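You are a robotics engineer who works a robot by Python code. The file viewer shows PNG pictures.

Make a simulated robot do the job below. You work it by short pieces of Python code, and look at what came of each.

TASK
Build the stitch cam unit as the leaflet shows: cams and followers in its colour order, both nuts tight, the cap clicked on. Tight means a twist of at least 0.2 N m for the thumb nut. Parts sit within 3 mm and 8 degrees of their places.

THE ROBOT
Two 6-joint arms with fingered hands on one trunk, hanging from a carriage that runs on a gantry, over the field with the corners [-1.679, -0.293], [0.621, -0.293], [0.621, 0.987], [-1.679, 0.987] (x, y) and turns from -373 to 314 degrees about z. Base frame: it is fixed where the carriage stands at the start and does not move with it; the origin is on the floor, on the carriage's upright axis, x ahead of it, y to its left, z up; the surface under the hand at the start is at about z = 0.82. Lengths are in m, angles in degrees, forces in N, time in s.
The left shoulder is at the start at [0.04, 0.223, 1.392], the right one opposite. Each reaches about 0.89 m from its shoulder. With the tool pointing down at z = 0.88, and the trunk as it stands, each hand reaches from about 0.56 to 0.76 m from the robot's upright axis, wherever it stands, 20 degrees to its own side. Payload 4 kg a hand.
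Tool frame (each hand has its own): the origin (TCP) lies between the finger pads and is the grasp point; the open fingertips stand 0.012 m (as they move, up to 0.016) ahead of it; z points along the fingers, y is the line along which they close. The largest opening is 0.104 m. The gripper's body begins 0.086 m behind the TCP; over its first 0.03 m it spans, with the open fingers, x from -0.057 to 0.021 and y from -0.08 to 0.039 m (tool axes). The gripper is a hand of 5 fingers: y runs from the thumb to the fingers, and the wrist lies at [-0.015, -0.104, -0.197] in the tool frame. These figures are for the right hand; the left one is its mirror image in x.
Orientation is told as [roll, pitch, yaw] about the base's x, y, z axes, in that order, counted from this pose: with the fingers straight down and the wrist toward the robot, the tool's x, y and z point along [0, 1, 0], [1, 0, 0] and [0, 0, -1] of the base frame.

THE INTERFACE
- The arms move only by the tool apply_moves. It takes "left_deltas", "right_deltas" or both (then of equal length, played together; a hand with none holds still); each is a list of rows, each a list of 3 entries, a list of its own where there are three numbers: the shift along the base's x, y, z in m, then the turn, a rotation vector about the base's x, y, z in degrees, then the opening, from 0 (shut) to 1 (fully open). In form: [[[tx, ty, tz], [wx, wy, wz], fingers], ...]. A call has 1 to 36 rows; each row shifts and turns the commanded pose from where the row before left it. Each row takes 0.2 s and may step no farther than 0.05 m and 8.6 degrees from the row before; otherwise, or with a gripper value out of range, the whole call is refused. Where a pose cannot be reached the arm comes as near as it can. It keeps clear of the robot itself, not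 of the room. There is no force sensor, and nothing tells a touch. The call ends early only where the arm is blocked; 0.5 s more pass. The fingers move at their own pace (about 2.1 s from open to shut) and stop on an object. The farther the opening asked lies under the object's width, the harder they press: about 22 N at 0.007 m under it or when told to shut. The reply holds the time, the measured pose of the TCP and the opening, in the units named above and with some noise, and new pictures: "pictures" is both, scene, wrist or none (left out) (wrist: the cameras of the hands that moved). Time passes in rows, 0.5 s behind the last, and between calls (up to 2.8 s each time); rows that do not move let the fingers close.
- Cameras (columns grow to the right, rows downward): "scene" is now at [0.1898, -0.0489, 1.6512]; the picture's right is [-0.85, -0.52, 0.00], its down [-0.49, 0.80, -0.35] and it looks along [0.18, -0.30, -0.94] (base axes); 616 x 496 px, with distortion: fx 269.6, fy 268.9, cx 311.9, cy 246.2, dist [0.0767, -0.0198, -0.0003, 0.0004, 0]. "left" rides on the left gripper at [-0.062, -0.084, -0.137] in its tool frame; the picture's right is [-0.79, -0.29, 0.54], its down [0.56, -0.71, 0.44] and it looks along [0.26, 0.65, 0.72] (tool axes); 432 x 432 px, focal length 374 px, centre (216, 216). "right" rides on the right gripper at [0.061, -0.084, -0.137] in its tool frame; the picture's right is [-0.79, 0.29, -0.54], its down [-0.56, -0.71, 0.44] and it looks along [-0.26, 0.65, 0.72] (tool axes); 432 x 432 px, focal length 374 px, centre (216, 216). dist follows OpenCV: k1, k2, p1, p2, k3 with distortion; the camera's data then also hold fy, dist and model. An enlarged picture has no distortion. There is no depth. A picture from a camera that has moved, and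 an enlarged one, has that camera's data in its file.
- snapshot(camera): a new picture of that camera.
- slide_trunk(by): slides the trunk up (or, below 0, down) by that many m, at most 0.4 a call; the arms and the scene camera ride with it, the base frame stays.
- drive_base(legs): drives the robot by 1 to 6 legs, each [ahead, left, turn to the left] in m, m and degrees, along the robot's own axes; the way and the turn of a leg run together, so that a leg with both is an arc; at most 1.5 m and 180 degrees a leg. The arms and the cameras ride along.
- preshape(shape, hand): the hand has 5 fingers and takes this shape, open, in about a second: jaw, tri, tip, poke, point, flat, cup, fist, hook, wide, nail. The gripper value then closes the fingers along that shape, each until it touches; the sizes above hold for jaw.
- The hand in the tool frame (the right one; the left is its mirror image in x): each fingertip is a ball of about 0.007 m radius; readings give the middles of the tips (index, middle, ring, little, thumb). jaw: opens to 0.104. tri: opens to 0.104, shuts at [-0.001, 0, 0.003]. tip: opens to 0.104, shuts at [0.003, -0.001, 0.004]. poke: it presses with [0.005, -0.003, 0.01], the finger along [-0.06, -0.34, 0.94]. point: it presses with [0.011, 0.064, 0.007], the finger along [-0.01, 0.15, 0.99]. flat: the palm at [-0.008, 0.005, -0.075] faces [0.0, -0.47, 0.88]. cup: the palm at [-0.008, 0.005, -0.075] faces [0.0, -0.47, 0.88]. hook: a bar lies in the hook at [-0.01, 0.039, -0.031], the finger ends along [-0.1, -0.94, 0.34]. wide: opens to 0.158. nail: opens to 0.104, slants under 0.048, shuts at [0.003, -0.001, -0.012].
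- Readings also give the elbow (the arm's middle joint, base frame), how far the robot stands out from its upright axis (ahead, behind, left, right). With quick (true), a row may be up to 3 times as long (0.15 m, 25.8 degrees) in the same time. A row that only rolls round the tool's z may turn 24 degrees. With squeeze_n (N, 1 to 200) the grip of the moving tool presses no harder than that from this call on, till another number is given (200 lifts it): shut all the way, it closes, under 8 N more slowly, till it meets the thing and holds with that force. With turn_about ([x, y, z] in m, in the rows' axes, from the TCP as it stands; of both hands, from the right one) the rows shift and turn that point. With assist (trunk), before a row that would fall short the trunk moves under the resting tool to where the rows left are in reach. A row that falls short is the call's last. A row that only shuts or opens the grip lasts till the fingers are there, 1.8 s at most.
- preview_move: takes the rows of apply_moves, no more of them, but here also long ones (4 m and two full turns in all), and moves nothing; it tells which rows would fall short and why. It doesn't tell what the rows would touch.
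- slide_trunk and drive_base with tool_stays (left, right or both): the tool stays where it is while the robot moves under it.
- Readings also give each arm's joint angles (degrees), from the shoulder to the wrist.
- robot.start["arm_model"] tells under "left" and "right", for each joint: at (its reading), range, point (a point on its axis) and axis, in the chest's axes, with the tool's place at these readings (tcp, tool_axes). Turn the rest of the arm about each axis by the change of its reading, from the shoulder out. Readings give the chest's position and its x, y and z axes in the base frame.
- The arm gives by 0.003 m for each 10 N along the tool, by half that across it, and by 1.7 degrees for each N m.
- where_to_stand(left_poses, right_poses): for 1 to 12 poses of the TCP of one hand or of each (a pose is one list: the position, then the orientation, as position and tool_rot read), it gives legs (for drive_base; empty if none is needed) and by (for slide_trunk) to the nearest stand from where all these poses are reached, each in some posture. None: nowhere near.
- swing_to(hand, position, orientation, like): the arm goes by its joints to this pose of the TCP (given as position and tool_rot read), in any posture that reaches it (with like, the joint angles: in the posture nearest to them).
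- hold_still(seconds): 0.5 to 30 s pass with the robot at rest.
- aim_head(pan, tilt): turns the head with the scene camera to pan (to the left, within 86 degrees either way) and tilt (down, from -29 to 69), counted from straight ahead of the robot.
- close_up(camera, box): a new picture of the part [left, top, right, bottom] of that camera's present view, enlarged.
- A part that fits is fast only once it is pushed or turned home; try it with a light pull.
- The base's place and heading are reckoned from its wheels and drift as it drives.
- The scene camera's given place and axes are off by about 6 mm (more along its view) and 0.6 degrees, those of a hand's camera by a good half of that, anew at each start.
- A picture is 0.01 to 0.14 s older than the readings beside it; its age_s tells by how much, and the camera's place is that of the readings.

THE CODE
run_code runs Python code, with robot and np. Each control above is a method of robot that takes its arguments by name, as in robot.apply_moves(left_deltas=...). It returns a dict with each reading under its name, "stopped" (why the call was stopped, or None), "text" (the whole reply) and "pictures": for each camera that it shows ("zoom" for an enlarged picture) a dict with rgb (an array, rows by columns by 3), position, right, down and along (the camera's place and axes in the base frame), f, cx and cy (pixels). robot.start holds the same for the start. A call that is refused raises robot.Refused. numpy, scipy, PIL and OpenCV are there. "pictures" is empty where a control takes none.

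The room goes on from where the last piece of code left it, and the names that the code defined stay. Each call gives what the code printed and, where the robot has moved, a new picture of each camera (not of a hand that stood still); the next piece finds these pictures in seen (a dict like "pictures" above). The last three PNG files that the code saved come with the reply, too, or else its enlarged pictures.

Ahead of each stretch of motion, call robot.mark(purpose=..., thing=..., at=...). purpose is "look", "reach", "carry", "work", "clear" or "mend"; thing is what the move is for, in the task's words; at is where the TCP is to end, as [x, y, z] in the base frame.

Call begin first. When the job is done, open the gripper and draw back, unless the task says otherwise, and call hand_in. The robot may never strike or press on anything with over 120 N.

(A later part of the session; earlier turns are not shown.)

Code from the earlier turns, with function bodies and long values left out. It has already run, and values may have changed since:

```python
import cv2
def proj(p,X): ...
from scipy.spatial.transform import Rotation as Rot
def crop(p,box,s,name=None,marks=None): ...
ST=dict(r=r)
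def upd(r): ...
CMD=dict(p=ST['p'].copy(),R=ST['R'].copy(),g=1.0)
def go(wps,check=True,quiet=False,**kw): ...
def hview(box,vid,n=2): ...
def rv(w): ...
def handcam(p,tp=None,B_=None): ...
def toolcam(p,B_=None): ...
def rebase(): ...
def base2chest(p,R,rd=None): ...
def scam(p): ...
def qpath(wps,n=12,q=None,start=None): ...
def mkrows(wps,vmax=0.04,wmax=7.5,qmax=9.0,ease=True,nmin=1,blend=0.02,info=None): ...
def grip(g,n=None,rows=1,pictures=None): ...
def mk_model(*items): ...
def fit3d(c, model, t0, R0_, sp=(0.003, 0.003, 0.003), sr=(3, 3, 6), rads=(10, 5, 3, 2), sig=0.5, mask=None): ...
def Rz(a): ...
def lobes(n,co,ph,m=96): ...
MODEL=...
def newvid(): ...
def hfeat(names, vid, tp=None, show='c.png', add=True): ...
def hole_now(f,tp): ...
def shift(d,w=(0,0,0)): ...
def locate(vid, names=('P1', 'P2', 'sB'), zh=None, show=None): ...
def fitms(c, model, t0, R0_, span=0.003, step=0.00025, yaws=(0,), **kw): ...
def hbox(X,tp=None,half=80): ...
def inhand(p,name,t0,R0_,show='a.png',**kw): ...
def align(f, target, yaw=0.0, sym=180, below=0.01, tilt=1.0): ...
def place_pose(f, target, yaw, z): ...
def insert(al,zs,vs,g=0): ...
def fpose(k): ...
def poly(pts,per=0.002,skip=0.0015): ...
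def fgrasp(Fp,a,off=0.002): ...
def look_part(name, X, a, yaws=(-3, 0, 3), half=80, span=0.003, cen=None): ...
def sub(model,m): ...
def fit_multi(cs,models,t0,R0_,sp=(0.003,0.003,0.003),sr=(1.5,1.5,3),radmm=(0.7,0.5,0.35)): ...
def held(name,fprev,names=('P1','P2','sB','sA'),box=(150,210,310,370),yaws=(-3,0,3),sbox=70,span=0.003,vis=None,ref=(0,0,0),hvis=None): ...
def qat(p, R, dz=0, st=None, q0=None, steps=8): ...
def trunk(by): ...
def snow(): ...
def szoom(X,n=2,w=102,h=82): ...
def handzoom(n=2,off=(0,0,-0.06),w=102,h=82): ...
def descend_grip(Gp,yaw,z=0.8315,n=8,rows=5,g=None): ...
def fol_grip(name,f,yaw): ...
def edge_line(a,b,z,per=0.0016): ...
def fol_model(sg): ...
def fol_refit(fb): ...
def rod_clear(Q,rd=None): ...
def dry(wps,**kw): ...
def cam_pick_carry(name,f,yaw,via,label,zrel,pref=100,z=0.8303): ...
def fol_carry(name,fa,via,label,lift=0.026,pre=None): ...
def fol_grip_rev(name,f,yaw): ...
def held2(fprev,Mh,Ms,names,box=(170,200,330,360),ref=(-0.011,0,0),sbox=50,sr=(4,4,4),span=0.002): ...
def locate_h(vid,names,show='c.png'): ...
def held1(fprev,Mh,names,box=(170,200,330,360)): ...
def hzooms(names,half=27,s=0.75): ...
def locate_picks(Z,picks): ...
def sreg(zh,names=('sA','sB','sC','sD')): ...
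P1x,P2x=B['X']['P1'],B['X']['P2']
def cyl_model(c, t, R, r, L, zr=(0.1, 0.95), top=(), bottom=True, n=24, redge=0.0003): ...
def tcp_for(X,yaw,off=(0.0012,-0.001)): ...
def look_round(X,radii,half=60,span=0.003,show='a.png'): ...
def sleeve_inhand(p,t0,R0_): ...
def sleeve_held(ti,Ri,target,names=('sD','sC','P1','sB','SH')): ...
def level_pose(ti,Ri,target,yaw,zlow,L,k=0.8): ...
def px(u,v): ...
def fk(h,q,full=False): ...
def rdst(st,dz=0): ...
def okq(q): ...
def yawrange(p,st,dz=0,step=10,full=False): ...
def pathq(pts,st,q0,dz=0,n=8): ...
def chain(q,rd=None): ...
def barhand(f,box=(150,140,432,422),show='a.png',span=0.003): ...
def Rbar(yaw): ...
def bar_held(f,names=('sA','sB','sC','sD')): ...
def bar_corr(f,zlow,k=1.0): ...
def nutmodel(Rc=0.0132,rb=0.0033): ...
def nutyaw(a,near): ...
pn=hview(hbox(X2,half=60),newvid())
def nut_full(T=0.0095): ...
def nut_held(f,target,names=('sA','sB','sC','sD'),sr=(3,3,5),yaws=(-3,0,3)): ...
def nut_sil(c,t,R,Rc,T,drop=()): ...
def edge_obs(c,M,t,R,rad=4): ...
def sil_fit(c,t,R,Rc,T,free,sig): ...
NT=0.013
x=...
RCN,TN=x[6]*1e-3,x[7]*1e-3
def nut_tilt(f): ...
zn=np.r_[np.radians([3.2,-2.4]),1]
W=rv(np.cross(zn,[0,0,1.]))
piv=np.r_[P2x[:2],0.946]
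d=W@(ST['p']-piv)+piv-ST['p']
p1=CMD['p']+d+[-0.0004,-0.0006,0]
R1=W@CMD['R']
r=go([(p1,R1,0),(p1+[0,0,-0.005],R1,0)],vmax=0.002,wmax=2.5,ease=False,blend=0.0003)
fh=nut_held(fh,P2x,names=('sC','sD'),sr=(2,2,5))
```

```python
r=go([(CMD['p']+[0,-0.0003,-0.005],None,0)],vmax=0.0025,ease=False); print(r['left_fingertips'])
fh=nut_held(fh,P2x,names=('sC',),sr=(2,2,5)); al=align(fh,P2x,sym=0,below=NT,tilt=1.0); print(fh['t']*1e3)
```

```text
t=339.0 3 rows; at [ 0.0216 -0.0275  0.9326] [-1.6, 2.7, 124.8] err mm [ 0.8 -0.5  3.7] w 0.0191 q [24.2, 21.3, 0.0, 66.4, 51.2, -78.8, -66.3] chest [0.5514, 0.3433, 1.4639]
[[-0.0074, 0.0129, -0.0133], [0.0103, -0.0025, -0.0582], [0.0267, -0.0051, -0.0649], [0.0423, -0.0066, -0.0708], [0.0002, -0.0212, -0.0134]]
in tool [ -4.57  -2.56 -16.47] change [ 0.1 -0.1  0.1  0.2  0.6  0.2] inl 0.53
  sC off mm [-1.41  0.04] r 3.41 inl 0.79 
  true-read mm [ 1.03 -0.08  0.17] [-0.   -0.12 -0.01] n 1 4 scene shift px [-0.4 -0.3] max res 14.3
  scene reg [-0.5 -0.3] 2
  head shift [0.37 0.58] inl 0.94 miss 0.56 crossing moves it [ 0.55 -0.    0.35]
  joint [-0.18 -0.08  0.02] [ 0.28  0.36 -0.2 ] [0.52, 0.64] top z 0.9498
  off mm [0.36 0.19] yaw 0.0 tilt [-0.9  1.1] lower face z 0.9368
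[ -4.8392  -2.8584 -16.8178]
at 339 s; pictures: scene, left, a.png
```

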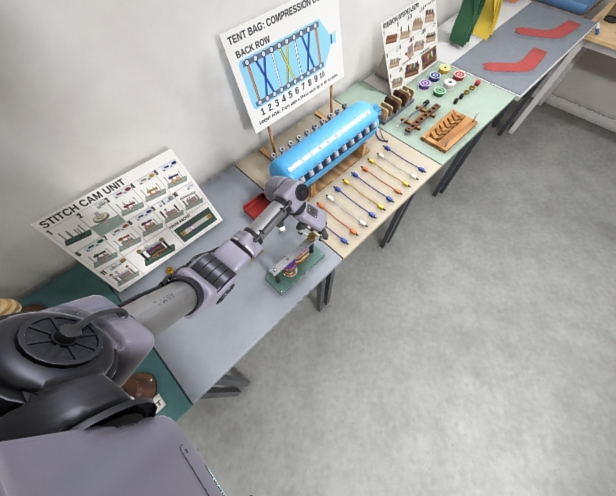

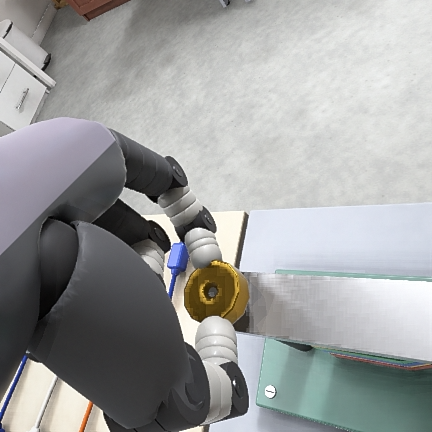

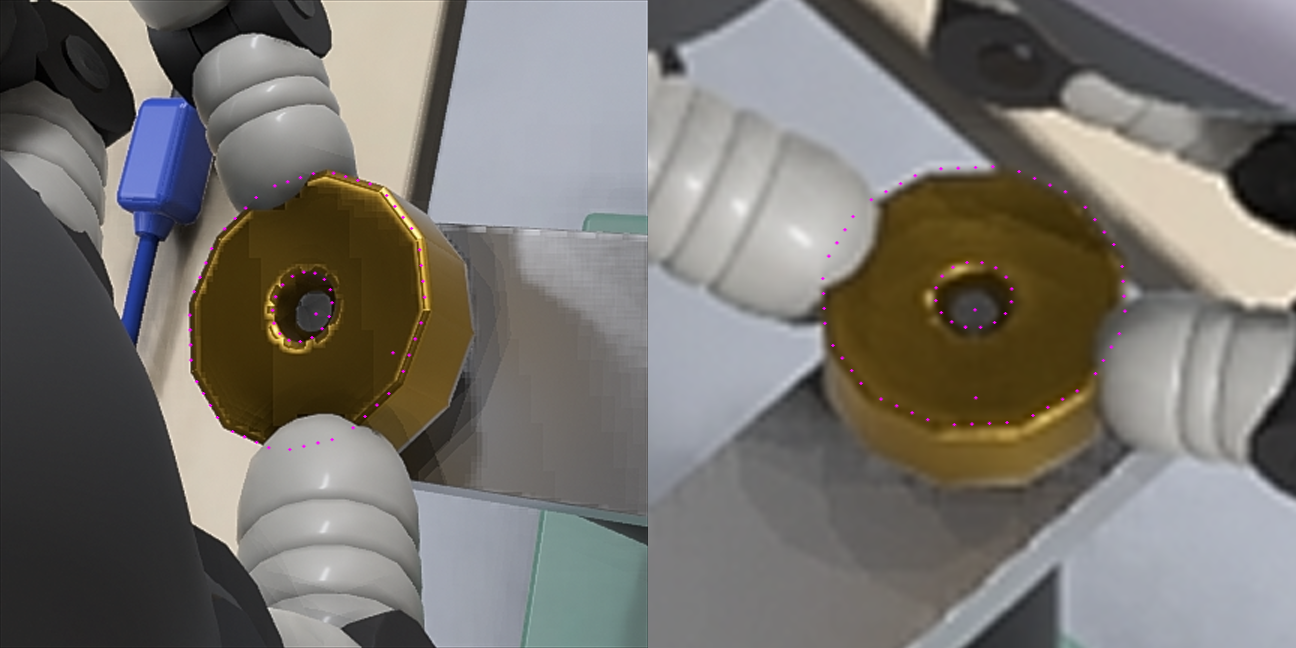

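```python
def arc_rows(tn,deg,dz=0.0,g=None,step=8.4,p0=None,R0_=None,dxy=(0,0),g1=None):
    # turn about the vertical through the tool point tn
    p=CMD['p'].copy() if p0 is None else p0; R=CMD['R'] if R0_ is None else R0_; c=p+R@tn; n=int(np.ceil(abs(deg)/step)); rows=[]; pp=p; g=CMD['g'] if g is None else g
    for i in range(1,n+1):
        f=i/n; Ri=Rz(deg*f)@R; pi=c+np.r_[np.array(dxy)*f,dz*f]-Ri@tn; rows.append([(pi-pp).tolist(),[0,0,deg/n],float(g if g1 is None else g+(g1-g)*f)]); pp=pi
    return rows,pp,Ri
def run_rows(rows,p,R,**kw):
    t=robot.preview_move(left_deltas=rows[:36])['text'].split('\n')[0]
    if 'every row' not in t: print('PREVIEW:',t); raise RuntimeError('not in reach')
    r=upd(robot.apply_moves(left_deltas=rows,**kw)); CMD.update(p=p,R=R,g=rows[-1][2])
    if r['stopped']: print('STOPPED',r['stopped']); CMD.update(p=ST['p'].copy(),R=ST['R'].copy())
    print('t=%.1f'%r['clock'],len(rows),'rows; at',ST['p'],r['left_tool_rot'],'err mm',((ST['p']-p)*1000).round(1),'rot err',np.degrees(Rot.from_matrix(ST['R']@R.T).as_rotvec()).round(1),'w',r['left_gripper_width'],'tips',[r['left_fingertips'][i] for i in (0,1,4)]); return r
tn=np.array([-0.0047,-0.0026,-0.0165])
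robot.mark(purpose="work",thing="thumb nut",at=[0.023,-0.027,0.93])
r=run_rows(*arc_rows(tn,-38,dz=-0.0015))
fh=nut_held(fh,P2x,names=('sC','sD'),sr=(2,2,8),yaws=(-8,-4,0,4,8)); al=align(fh,P2x,sym=0,below=NT,tilt=1.0); print(fh['t']*1e3)
```

```text
t=340.3 5 rows; at [ 0.0207 -0.0248  0.9306] [-1.3, 2.5, 87.2] err mm [-0.5 -0.9  3.2] rot err [ 0.1 -0.1  0.2] w 0.0202 tips [[-0.0073, 0.0149, -0.0127], [0.0103, -0.0025, -0.0582], [-0.0008, -0.02, -0.0131]]
in tool [ -6.33  -2.27 -17.59] change [-0.7  1.5  0.7 -1.1  1.   4.4] inl 0.83
  sC off mm [-0.86  0.7 ] r 3.38 inl 0.90 
  sD off mm [-1.58  1.13] r 3.51 inl 0.40 REJECTED
  true-read mm [ 0.32 -0.4  -0.64] [-0.06 -0.11  0.03] n 1 4 scene shift px [-0.5 -0.2] max res 0.8
  scene reg [-0.5 -0.1] 2
  head shift [0.22 0.21] inl 0.88 miss 0.2 crossing moves it [ 0.19 -0.15  0.21]
  joint [-0.06 -0.02  0.07] [-0.07 -0.13 -0.16] [0.77, 0.64] top z 0.9481
  off mm [-0.23 -0.09] yaw 0.0 tilt [-1.2  0.2] lower face z 0.9351
[ -6.4737  -2.4453 -17.8512]
at 340 s; pictures: scene, left, a.png
```

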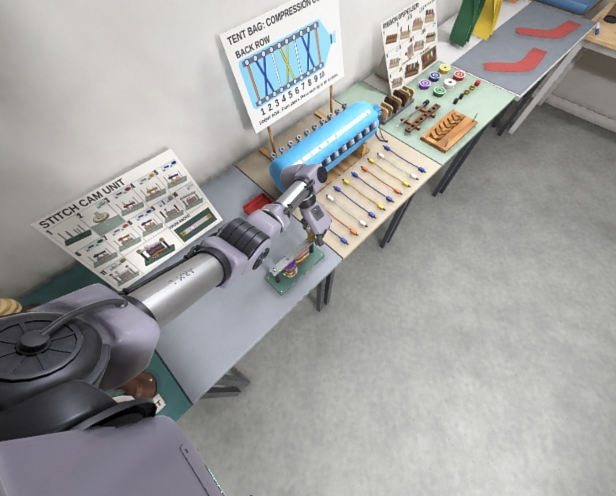

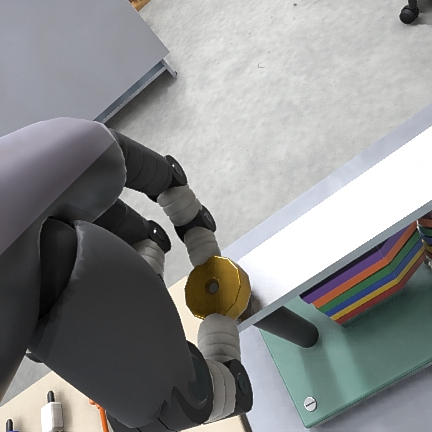

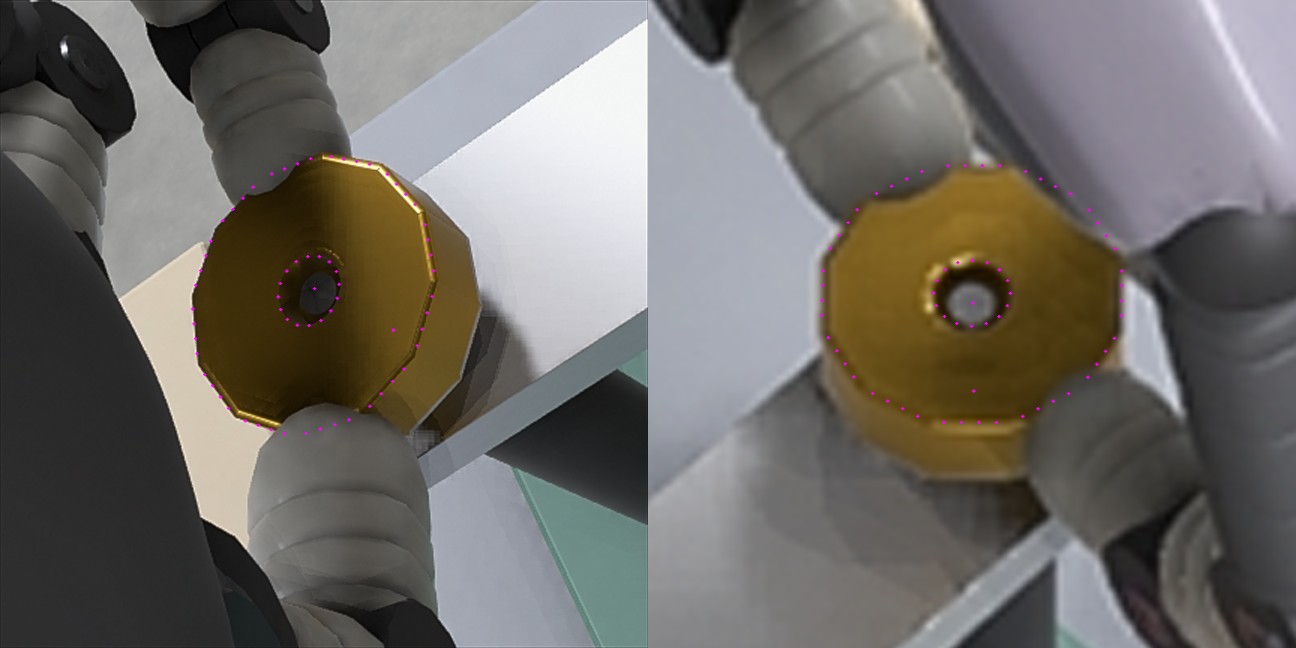

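```python
r=grip(0.40,rows=1)
C2=np.r_[P2x[:2]+[-0.0008,0.0005],0.951]
r=go([(CMD['p']+[0.001,0,0.012],None,0.40),(C2,90,0.40)],vmax=0.008,wmax=3,ease=False)
r=upd(robot.preshape(shape='tri',hand='left')); CMD['g']=1.0; print(r['left_fingertips'])
def nut_state(target,a0=None,show='a.png'):
    # the nut's top height (against the post's tip) and turn, from the hand camera
    p=hview(hbox(np.r_[target[:2],0.947],half=55),newvid()); c=handcam(p); best=None
    f=fitms(c,MODEL['nut'],np.r_[target[:2],0.947],np.eye(3),sp=(0.003,0.003,0.0005),sr=(0.2,0.2,5),yaws=np.arange(0,30,3),span=0.004)
    a=Rot.from_matrix(f['R']).as_euler('ZYX',degrees=True)[0]%30; print('nut seen off',((f['t']-target)*1e3).round(2),'angle %.1f'%a,'inl %.2f'%f['inl']); crop(p,[0,0,432,432],2,show,marks=f['pts']); f['a']=a; f['pic']=p; return f
f0=nut_state(P2x)
```

```text
t=341.9 w 0.0409 at [ 0.0218 -0.0258  0.9296] [-1.4, 2.8, 87.1] tips [[-0.0085, 0.0266, -0.0128], [0.0103, -0.0036, -0.0465], [0.0005, -0.0288, -0.0128]] None
t=343.1 4 rows; at [ 0.0273 -0.0274  0.9531] [0.0, 0.4, 90.1] err mm [ 0.9 -1.1  2.1] w 0.0411 q [36.9, 20.3, 0.0, 50.1, 51.9, -97.0, -101.4] chest [0.5515, 0.3434, 1.4638]
[[-0.011, 0.0587, 0.0031], [0.0096, 0.0535, 0.0039], [0.0253, -0.007, -0.0565], [0.0422, -0.0103, -0.0622], [0.0009, -0.0579, 0.0021]]
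nut seen off [-0.06  1.07  0.41] angle 27.2 inl 0.64
at 344 s; pictures: scene, left, a.png
```

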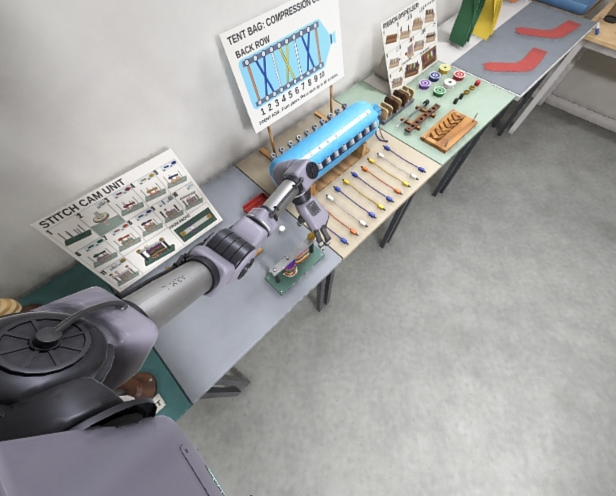

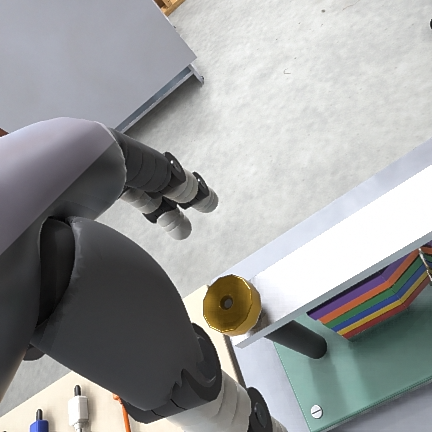

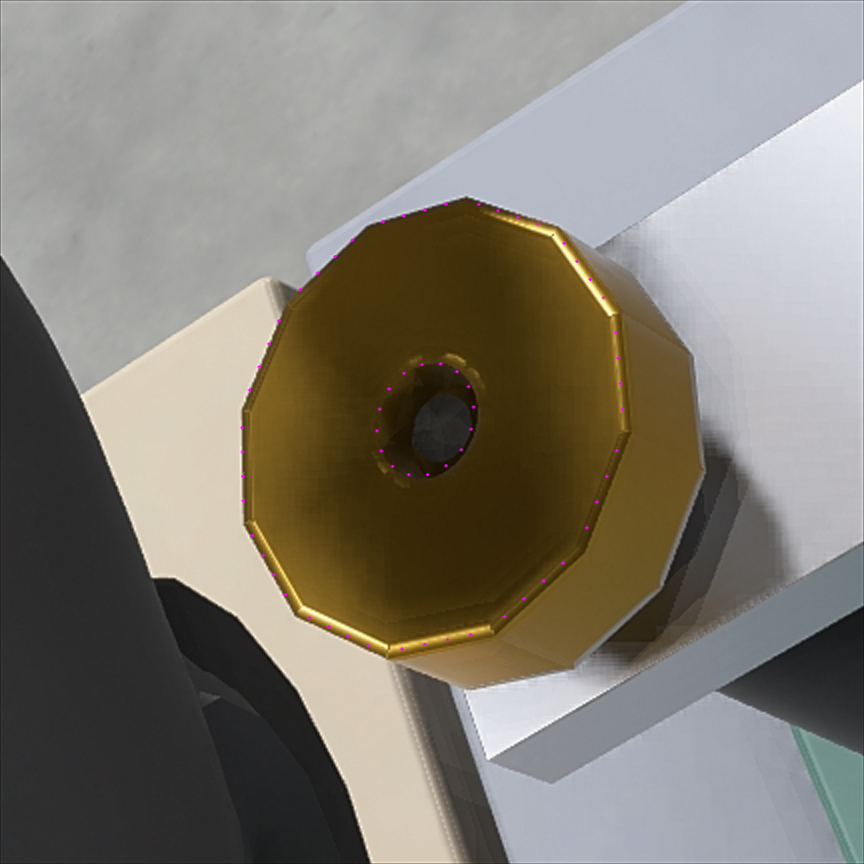

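```python
def roll_rows(deg,g,step=15.0,ease=True):
    n=int(np.ceil(abs(deg)/step+(1 if ease else 0))); w=np.ones(n)
    if ease: w[0]=w[-1]=0.5
    w=w/w.sum()*deg; return [[[0,0,0],[0,0,float(a)],float(g)] for a in w]
rows=roll_rows(185,0.40)+[[[0,0,-0.0045],[0,0,0],0.40]]
print(robot.preview_move(left_deltas=rows)['text'][:300])
robot.mark(purpose="reach",thing="thumb nut",at=[C2[0],C2[1],0.948])
r=run_rows(rows,CMD['p']+[0,0,-0.0045],Rz(185)@CMD['R'])
f1=nut_state(P2x)
```

```text
every row is in reach
left fingertips at the last pose, as now bent (base frame): [[0.021, -0.086, 0.946], [0.042, -0.083, 0.945], [0.053, -0.018, 1.005], [0.068, -0.014, 1.011], [0.022, 0.031, 0.947]]
t=347.6 15 rows; at [ 0.0268 -0.027   0.9495] [-0.3, 0.3, -85.1] err mm [ 0.4 -0.7  3. ] rot err [ 0.3  0.3 -0.1] w 0.0408 tips [[-0.0079, 0.0276, 0.0034], [0.0101, 0.0271, 0.0045], [0.0, -0.0294, 0.0027]]
nut seen off [ 1.62 -1.92  0.64] angle 27.4 inl 0.62
at 348 s; pictures: scene, left, a.png
```

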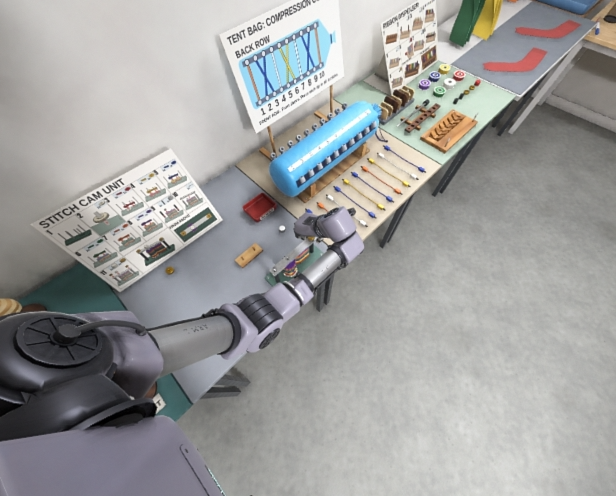

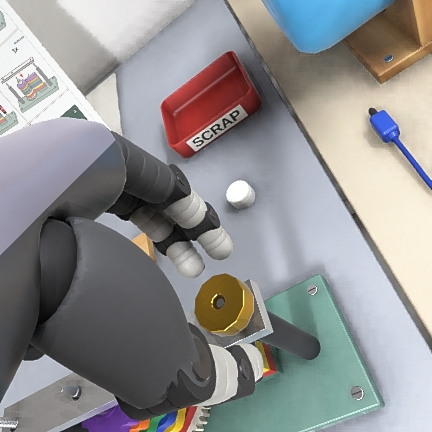

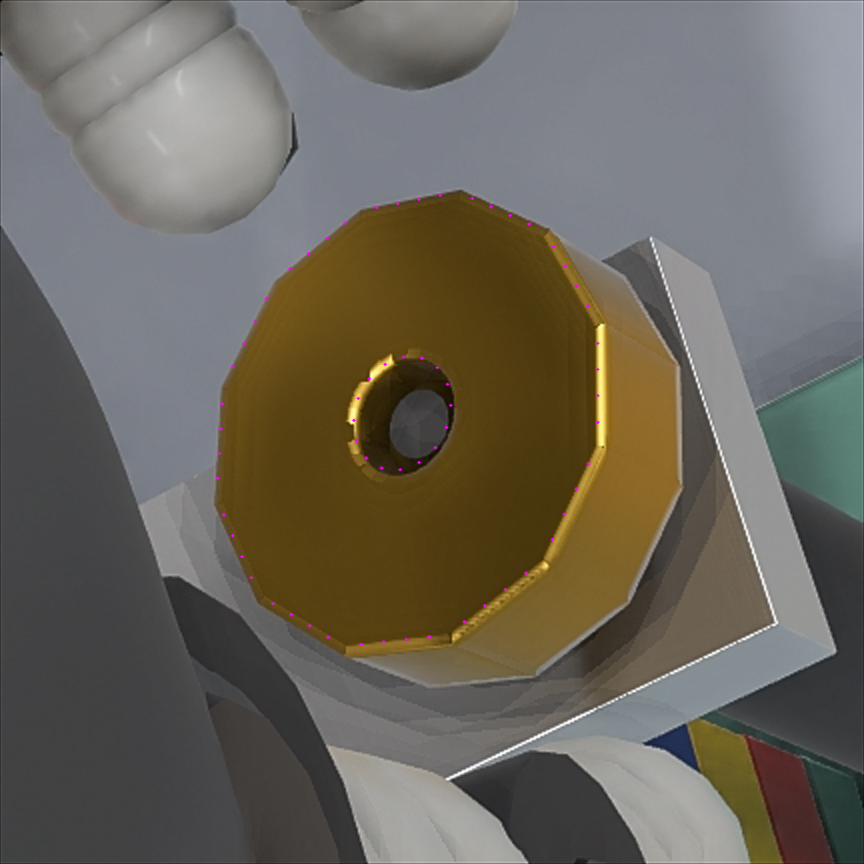

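```python
robot.mark(purpose="work",thing="thumb nut",at=[C2[0],C2[1],0.948])
rows=[[[0,0,-0.001],[0,0,0],0.0]]+[[[0,0,0],[0,0,0],0.0]]*3
r=run_rows(rows,CMD['p']+[0,0,-0.001],CMD['R'],squeeze_n=12)
r=run_rows(roll_rows(-185,0.0,step=12),CMD['p'],Rz(-185)@CMD['R'])
f2=nut_state(P2x)
```

```text
t=349.0 4 rows; at [ 0.0268 -0.0261  0.9478] [-0.4, 0.4, -85.3] err mm [0.4 0.2 2.3] rot err [ 0.4  0.4 -0.3] w 0.018 tips [[-0.0073, 0.0162, 0.004], [0.0099, 0.016, 0.0041], [-0.0002, -0.0192, 0.0026]]
t=353.0 17 rows; at [ 0.0287 -0.0274  0.9474] [-0.3, 0.3, 90.2] err mm [ 2.3 -1.1  1.9] rot err [-0.3 -0.3  0.2] w 0.0158 tips [[-0.0069, 0.0165, 0.0052], [0.0098, 0.0138, 0.0048], [0.0005, -0.0174, 0.0027]]
nut seen off [0.71 0.69 0.17] angle 28.0 inl 0.58
at 353 s; pictures: scene, left, a.png
```

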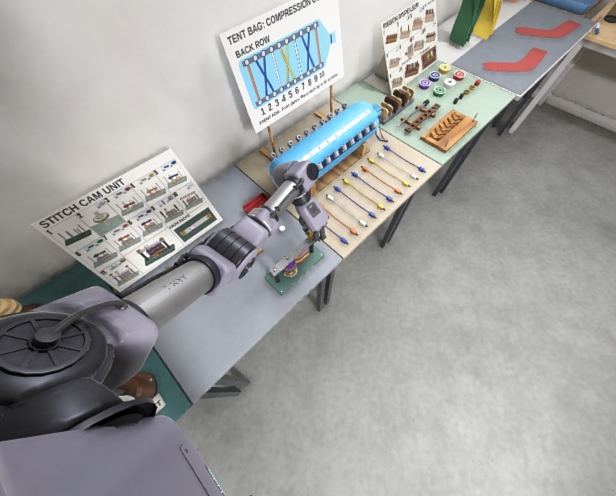

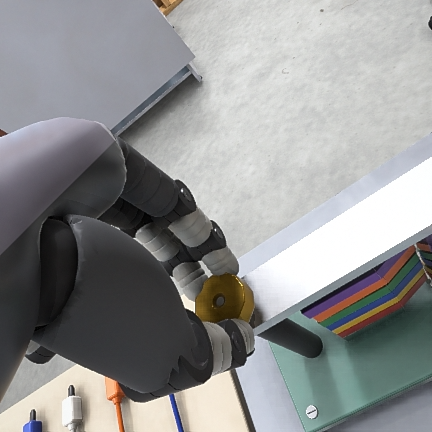

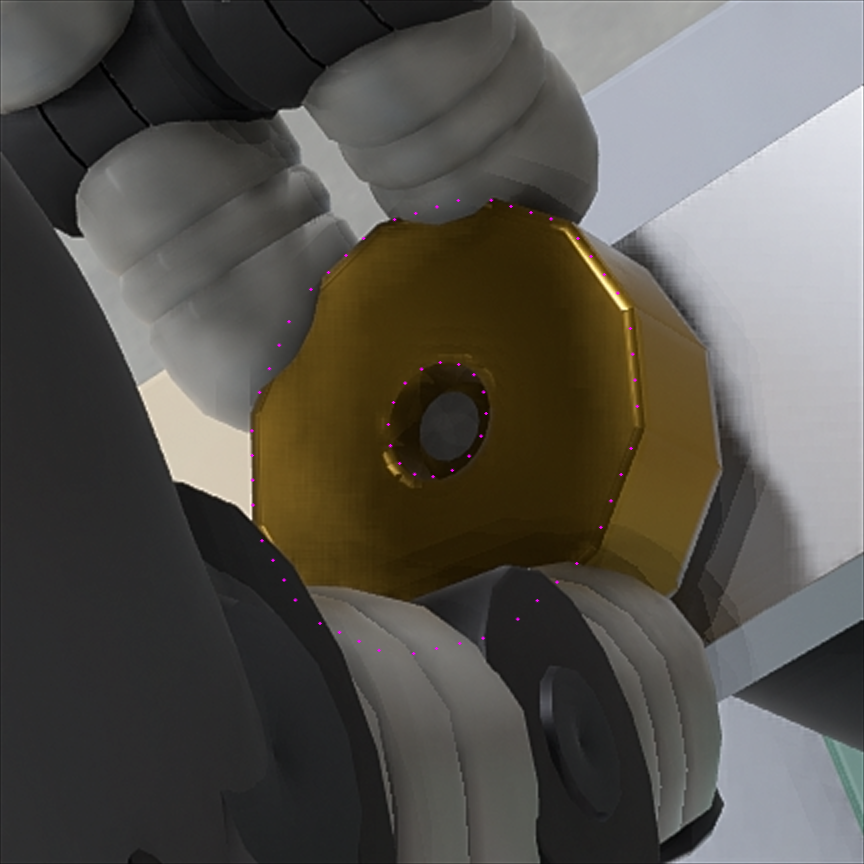

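```python
def tip_gap(f):
    c=handcam(f['pic']); im=cv2.GaussianBlur(c['rgb'].astype(np.float32),(0,0),0.8); y=(im[...,0]-im[...,2])/(im[...,0]+im[...,2]+10); L=im.mean(2); th=np.linspace(0,2*np.pi,40,endpoint=False); ring=np.c_[np.cos(th),np.sin(th),0*th]; best=(-1e9,)
    for h in np.arange(-0.003,0.0045,0.00005):
        for lat in (-0.0002,0,0.0002):
            v=c['position']-f['t']; n=np.cross(v,[0,0,1.]); n/=np.linalg.norm(n); X=f['t']+[0,0,h]+lat*n
            a=(proj(c,X+0.00185*ring)-0.5).astype(np.float32)[None]; b=(proj(c,X+0.00215*ring)-0.5).astype(np.float32)[None]
            d=cv2.remap(L,a[...,0],a[...,1],cv2.INTER_LINEAR)-cv2.remap(L,b[...,0],b[...,1],cv2.INTER_LINEAR); s=np.sqrt(np.abs(d)).mean()
            if s>best[0]: best=(s,h,X)
    f['tip']=proj(c,best[2]+0.002*ring); return best[1]
for f_ in (f0,f1,f2): print('tip above nut top mm %.2f'%(tip_gap(f_)*1e3))
def stroke(n=1,sq=12,dz=-0.0005,deg=185,target=None,step=14,op=0.39):
    for i in range(n):
        rows=[[[0,0,0],[0,0,0],op]]+roll_rows(deg,op,step=18)+[[[0,0,dz],[0,0,0],0.0]]+[[[0,0,0],[0,0,0],0.0]]*3+roll_rows(-deg,0.0,step=step)
        r=run_rows(rows,CMD['p']+[0,0,dz],CMD['R'],squeeze_n=sq)
        f=nut_state(target); h=tip_gap(f); print('   tip above nut top mm %.2f'%(h*1e3)); crop(f['pic'],[0,0,432,432],2,'a.png',marks=np.r_[f['pts'],f['tip']])
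    return f
f3=stroke(1,target=P2x)
```

```text
tip above nut top mm -1.90
tip above nut top mm -1.90
tip above nut top mm -1.40
t=362.1 32 rows; at [ 0.0274 -0.0266  0.9466] [-0.2, 0.1, 89.9] err mm [ 1.  -0.3  1.6] rot err [-0.1 -0.2 -0.1] w 0.0182 tips [[-0.0072, 0.0154, 0.0041], [0.01, 0.0133, 0.0048], [0.0003, -0.0186, 0.0023]]
nut seen off [-0.35  0.48  0.01] angle 27.6 inl 0.59
   tip above nut top mm -0.80
at 362 s; pictures: scene, a.png
```

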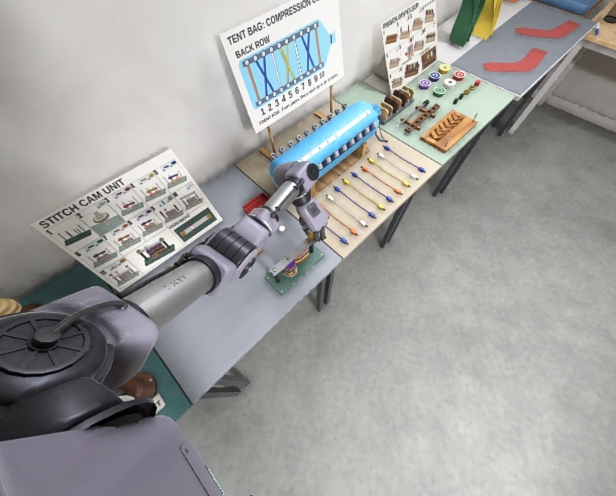

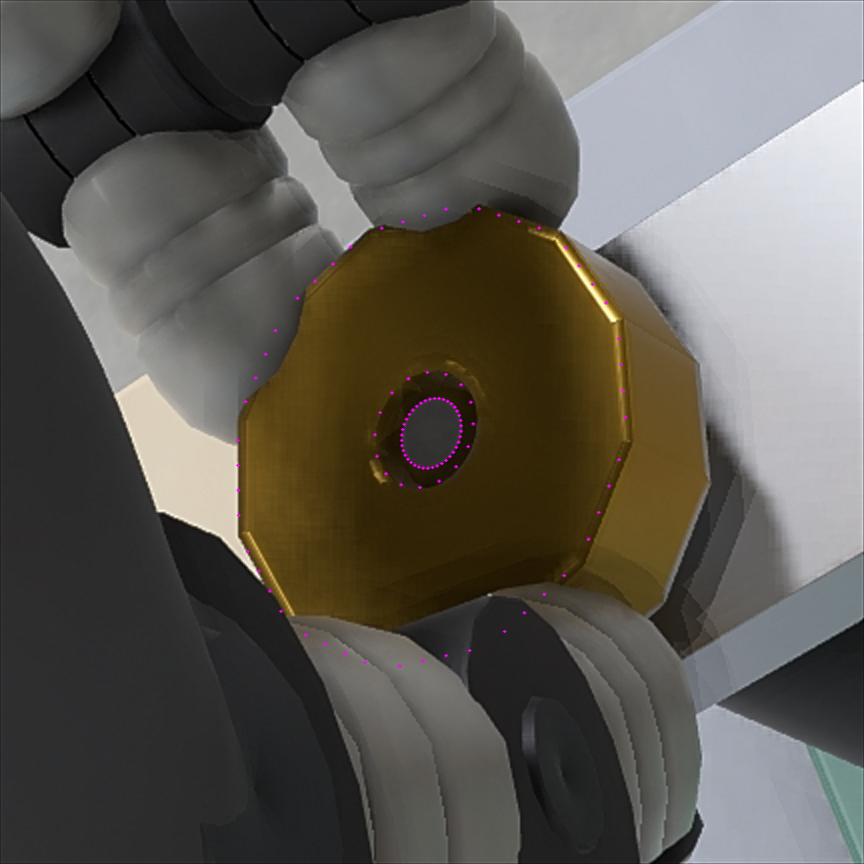

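```python
def run_down(target,fprev,nmax=4,**kw):
    h0=tip_gap(fprev); a0=fprev['a']
    for i in range(nmax):
        f=stroke(1,target=target,**kw); h=tip_gap(f); da=(f['a']-a0+15)%30-15; print('   -> advance %.2f mm, angle change %.1f'%((h-h0)*1e3,da))
        if h-h0<0.00035 or abs(da)>4: break
        h0,a0=h,f['a']
    return f
f4=run_down(P2x,f3,nmax=4)
```

```text
t=371.0 32 rows; at [ 0.0271 -0.027   0.9466] [-0.1, 0.1, 90.0] err mm [ 0.7 -0.7  2.1] rot err [-0.1 -0.1  0. ] w 0.0167 tips [[-0.0074, 0.0157, 0.0041], [0.0102, 0.0142, 0.0033], [-0.0001, -0.018, 0.0029]]
nut seen off [ 0.16  0.   -0.19] angle 26.3 inl 0.50
   tip above nut top mm -0.25
   -> advance 0.55 mm, angle change -1.3
t=380.1 32 rows; at [ 0.0274 -0.0279  0.9455] [-0.1, 0.1, 90.0] err mm [ 1.  -1.6  1.5] rot err [-0.1 -0.1  0. ] w 0.0178 tips [[-0.0064, 0.0164, 0.0051], [0.0098, 0.0128, 0.0044], [-0.0001, -0.018, 0.0029]]
nut seen off [ 0.56 -0.79 -0.41] angle 27.1 inl 0.58
   tip above nut top mm 0.25
   -> advance 0.50 mm, angle change 0.7
t=389.5 32 rows; at [ 0.0279 -0.0282  0.945 ] [-0.3, 0.3, 90.0] err mm [ 1.5 -1.9  1.5] rot err [-0.3 -0.3  0. ] w 0.0173 tips [[-0.0064, 0.0164, 0.0051], [0.0101, 0.0135, 0.0045], [-0.0001, -0.018, 0.0029]]
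nut seen off [ 0.79 -1.28 -0.11] angle 23.7 inl 0.58
   tip above nut top mm 0.90
   -> advance 0.65 mm, angle change -3.4
t=398.3 32 rows; at [ 0.027  -0.0277  0.9455] [-0.1, 0.2, 90.2] err mm [ 0.6 -1.4  2.5] rot err [-0.2 -0.1  0.2] w 0.0184 tips [[-0.0073, 0.0174, 0.0033], [0.0103, 0.0144, 0.0041], [-0.0015, -0.0172, 0.0027]]
nut seen off [-0.12 -0.34 -0.13] angle 29.0 inl 0.48
   tip above nut top mm 1.30
   -> advance 0.40 mm, angle change 5.3
at 398 s; pictures: scene, a.png
```

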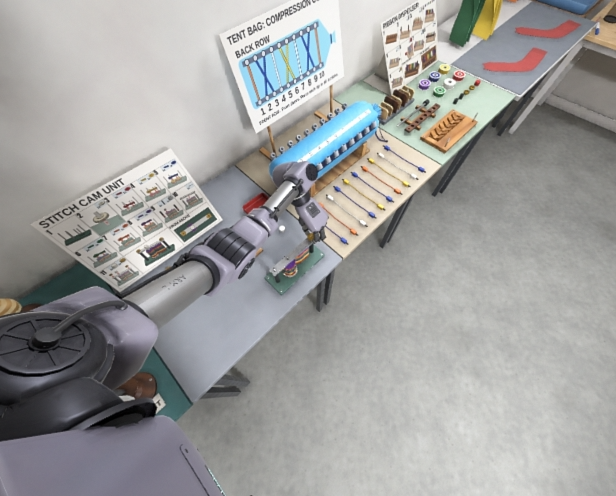

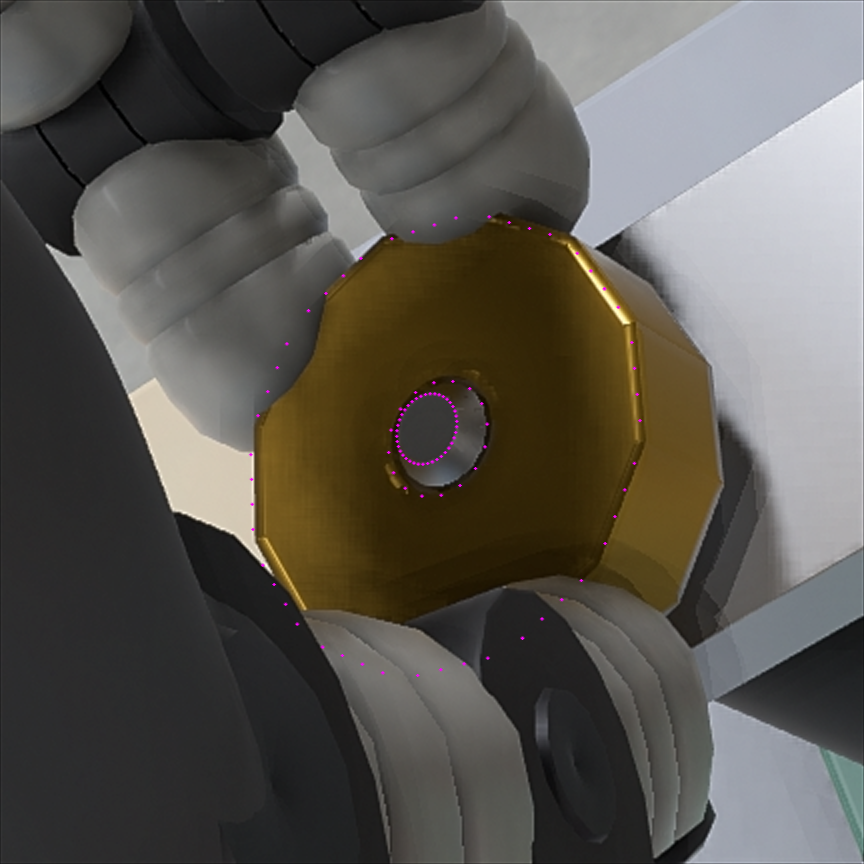

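```python
f5=run_down(P2x,f4,nmax=1,dz=-0.0004)
```

```text
t=407.8 32 rows; at [ 0.0283 -0.0261  0.9434] [-0.3, 0.2, 90.3] err mm [1.9 0.2 0.8] rot err [-0.2 -0.3  0.3] w 0.0187 tips [[-0.0075, 0.016, 0.0046], [0.01, 0.0142, 0.003], [-0.0008, -0.0183, 0.0028]]
nut seen off [ 2.19 -0.63 -0.24] angle 11.4 inl 0.44
   tip above nut top mm 1.85
   -> advance 0.55 mm, angle change 12.4
at 408 s; pictures: scene, a.png
```

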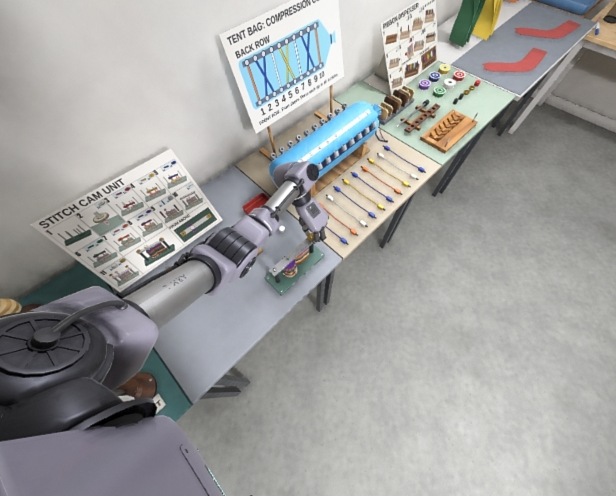

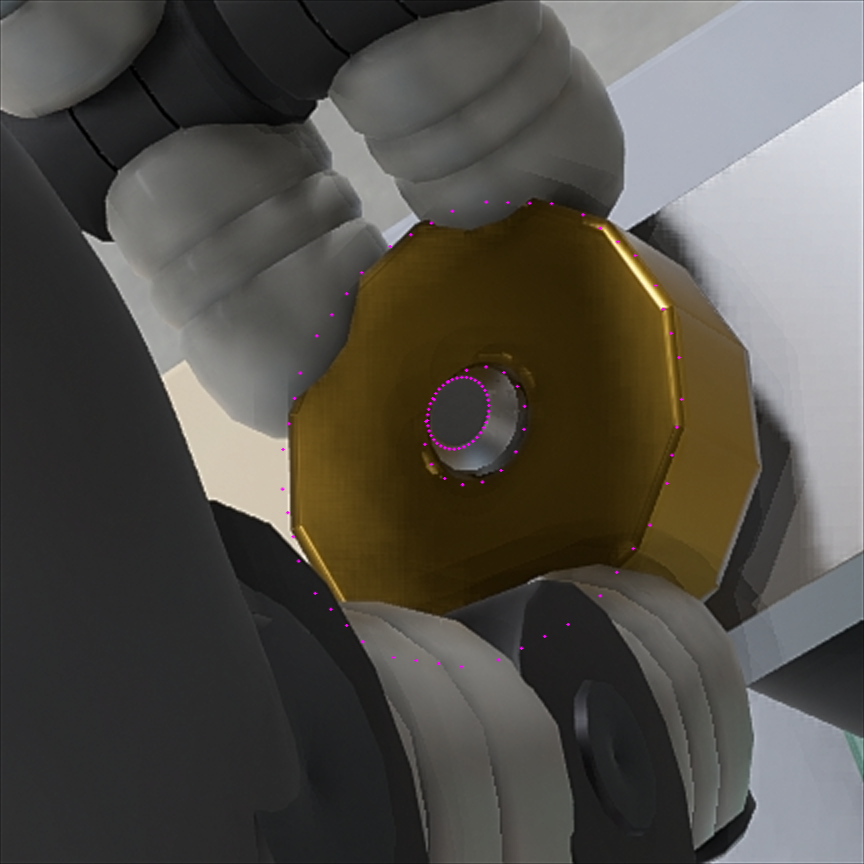

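```python
def nut_state(target,a0=None,show='a.png'):
    z=ST.get('nutz',0.947); X=np.r_[target[:2],z]; p=hview(hbox(X,half=55),newvid()); c=handcam(p)
    f=fitms(c,MODEL['nut'],X,np.eye(3),sp=(0.003,0.003,0.0008),sr=(0.2,0.2,5),yaws=np.arange(0,30,2),span=0.004)
    a=Rot.from_matrix(f['R']).as_euler('ZYX',degrees=True)[0]%30; print('nut seen off',((f['t']-X)*1e3).round(2),'angle %.1f'%a,'inl %.2f'%f['inl']); crop(p,[0,0,432,432],2,show,marks=f['pts']); f['a']=a; f['pic']=p; return f
ST['nutz']=0.9445
f5=nut_state(P2x); print(tip_gap(f5))
ST['nutz']=0.944
f6=run_down(P2x,f5,nmax=1,dz=0.0)
```

```text
nut seen off [ 1.12  0.87 -0.17] angle 29.0 inl 0.53
0.0019000000000000128
t=416.7 32 rows; at [ 0.0279 -0.0258  0.9436] [0.0, 0.0, 90.6] err mm [1.5 0.5 1. ] rot err [0.  0.  0.6] w 0.016 tips [[-0.0074, 0.0159, 0.0053], [0.0107, 0.0131, 0.0028], [-0.0008, -0.0183, 0.0028]]
nut seen off [ 0.73  1.39 -0.6 ] angle 0.4 inl 0.56
   tip above nut top mm 2.20
   -> advance 0.30 mm, angle change 1.5
at 417 s; pictures: scene, a.png
```

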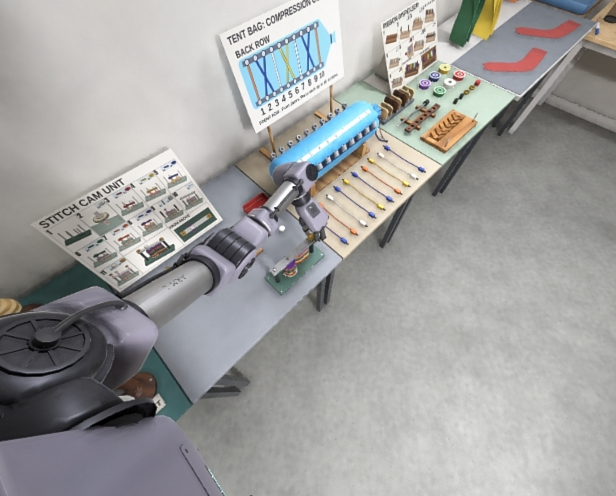

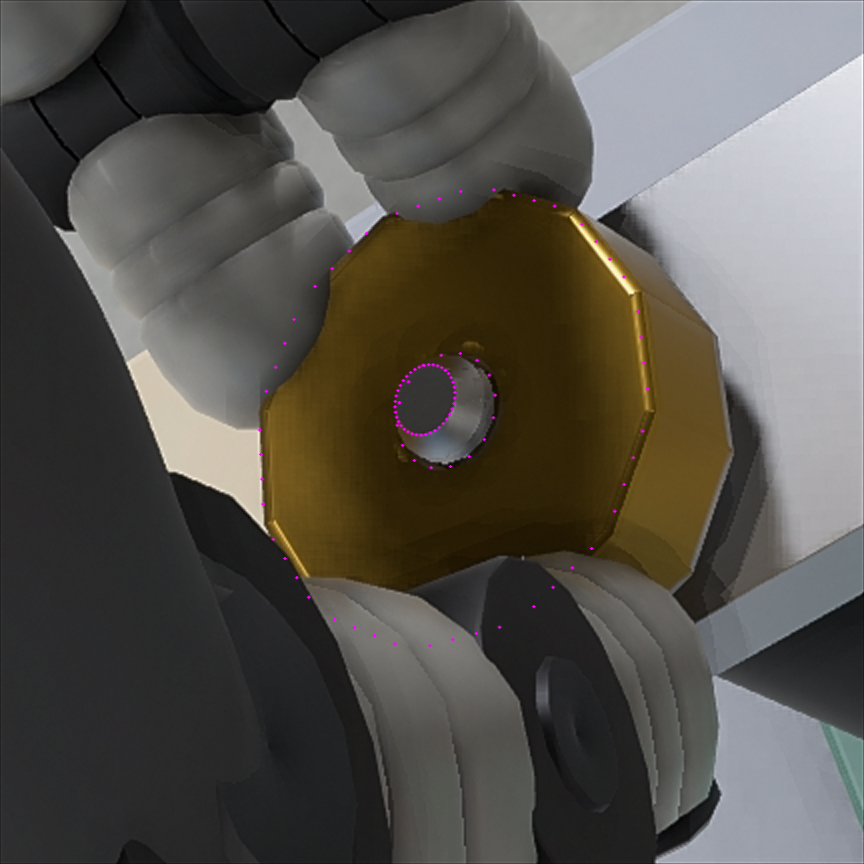

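```python
r=run_rows(roll_rows(-12,0.0,step=6,ease=False),CMD['p'],Rz(-12)@CMD['R'])
f7=nut_state(P2x); print(tip_gap(f7),'nut turned',(f7['a']-f6['a']+20)%30-20)
```

```text
t=417.4 2 rows; at [ 0.0284 -0.0262  0.9435] [-0.5, 0.1, 78.7] err mm [2.  0.1 0.9] rot err [-0.2 -0.5  0.7] w 0.0163 tips [[-0.0074, 0.0159, 0.0053], [0.0095, 0.0142, 0.0029], [0.0002, -0.018, 0.0033]]
nut seen off [1.62 1.04 0.25] angle 16.8 inl 0.48
0.0022500000000000133 nut turned -13.62405054051164
at 417 s; pictures: scene, left, a.png
```

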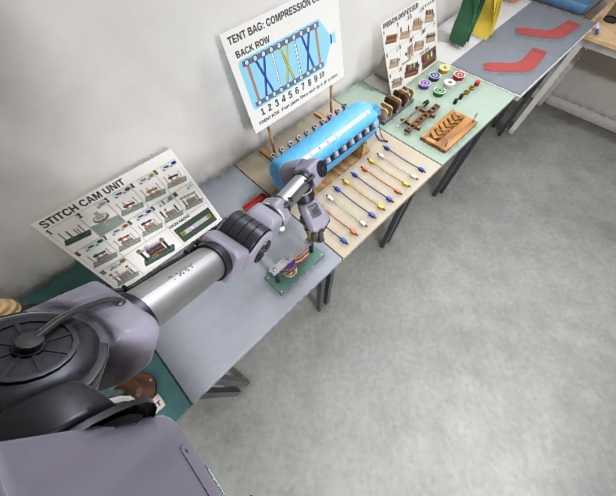

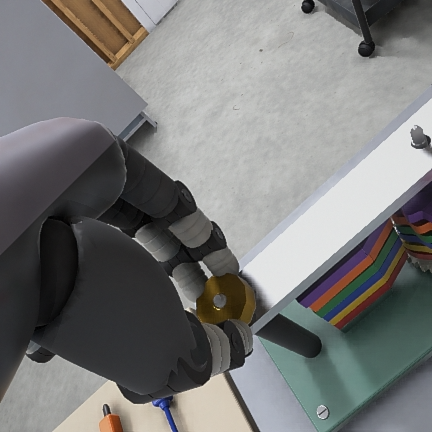

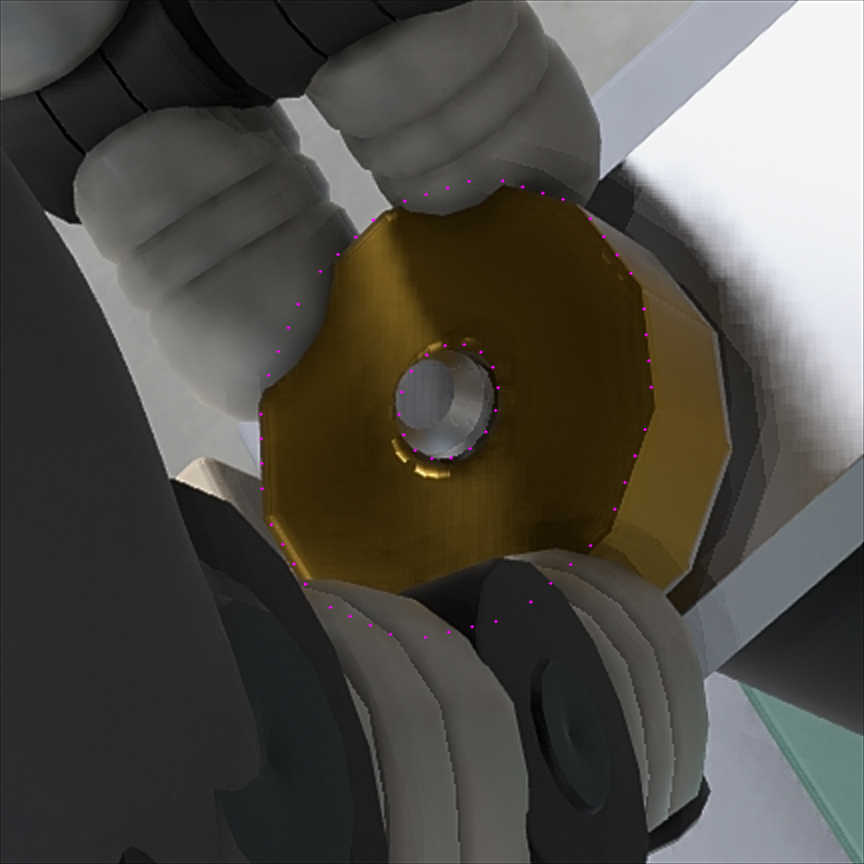

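```python
def stroke2(target,back,fwd,sq=12,dz=0.0,step=14,op=0.39,dxy=(0,0)):
    rows=[[[0,0,0],[0,0,0],op]]+roll_rows(back,op,step=18)+[[[dxy[0],dxy[1],dz],[0,0,0],0.0]]+[[[0,0,0],[0,0,0],0.0]]*3+roll_rows(-fwd,0.0,step=step)
    r=run_rows(rows,CMD['p']+[dxy[0],dxy[1],dz],Rz(back-fwd)@CMD['R'],squeeze_n=sq)
    f=nut_state(target); h=tip_gap(f); print('   tip above nut top mm %.2f'%(h*1e3)); crop(f['pic'],[0,0,432,432],2,'a.png',marks=np.r_[f['pts'],f['tip']]); return f
f8=stroke2(P2x,197,185,dz=0.0007)
```

```text
t=426.2 32 rows; at [ 0.0204 -0.027   0.9468] [1.0, -0.1, 90.8] err mm [-6.  -0.7  3.5] rot err [0.1 1.  0.8] w 0.0136 tips [[-0.0074, 0.0159, 0.0053], [0.0099, 0.0069, 0.001], [0.0026, -0.015, 0.0024]]
nut seen off [-0.65 -0.18  0.3 ] angle 7.2 inl 0.42
   tip above nut top mm 2.25
at 426 s; pictures: scene, left, a.png
```

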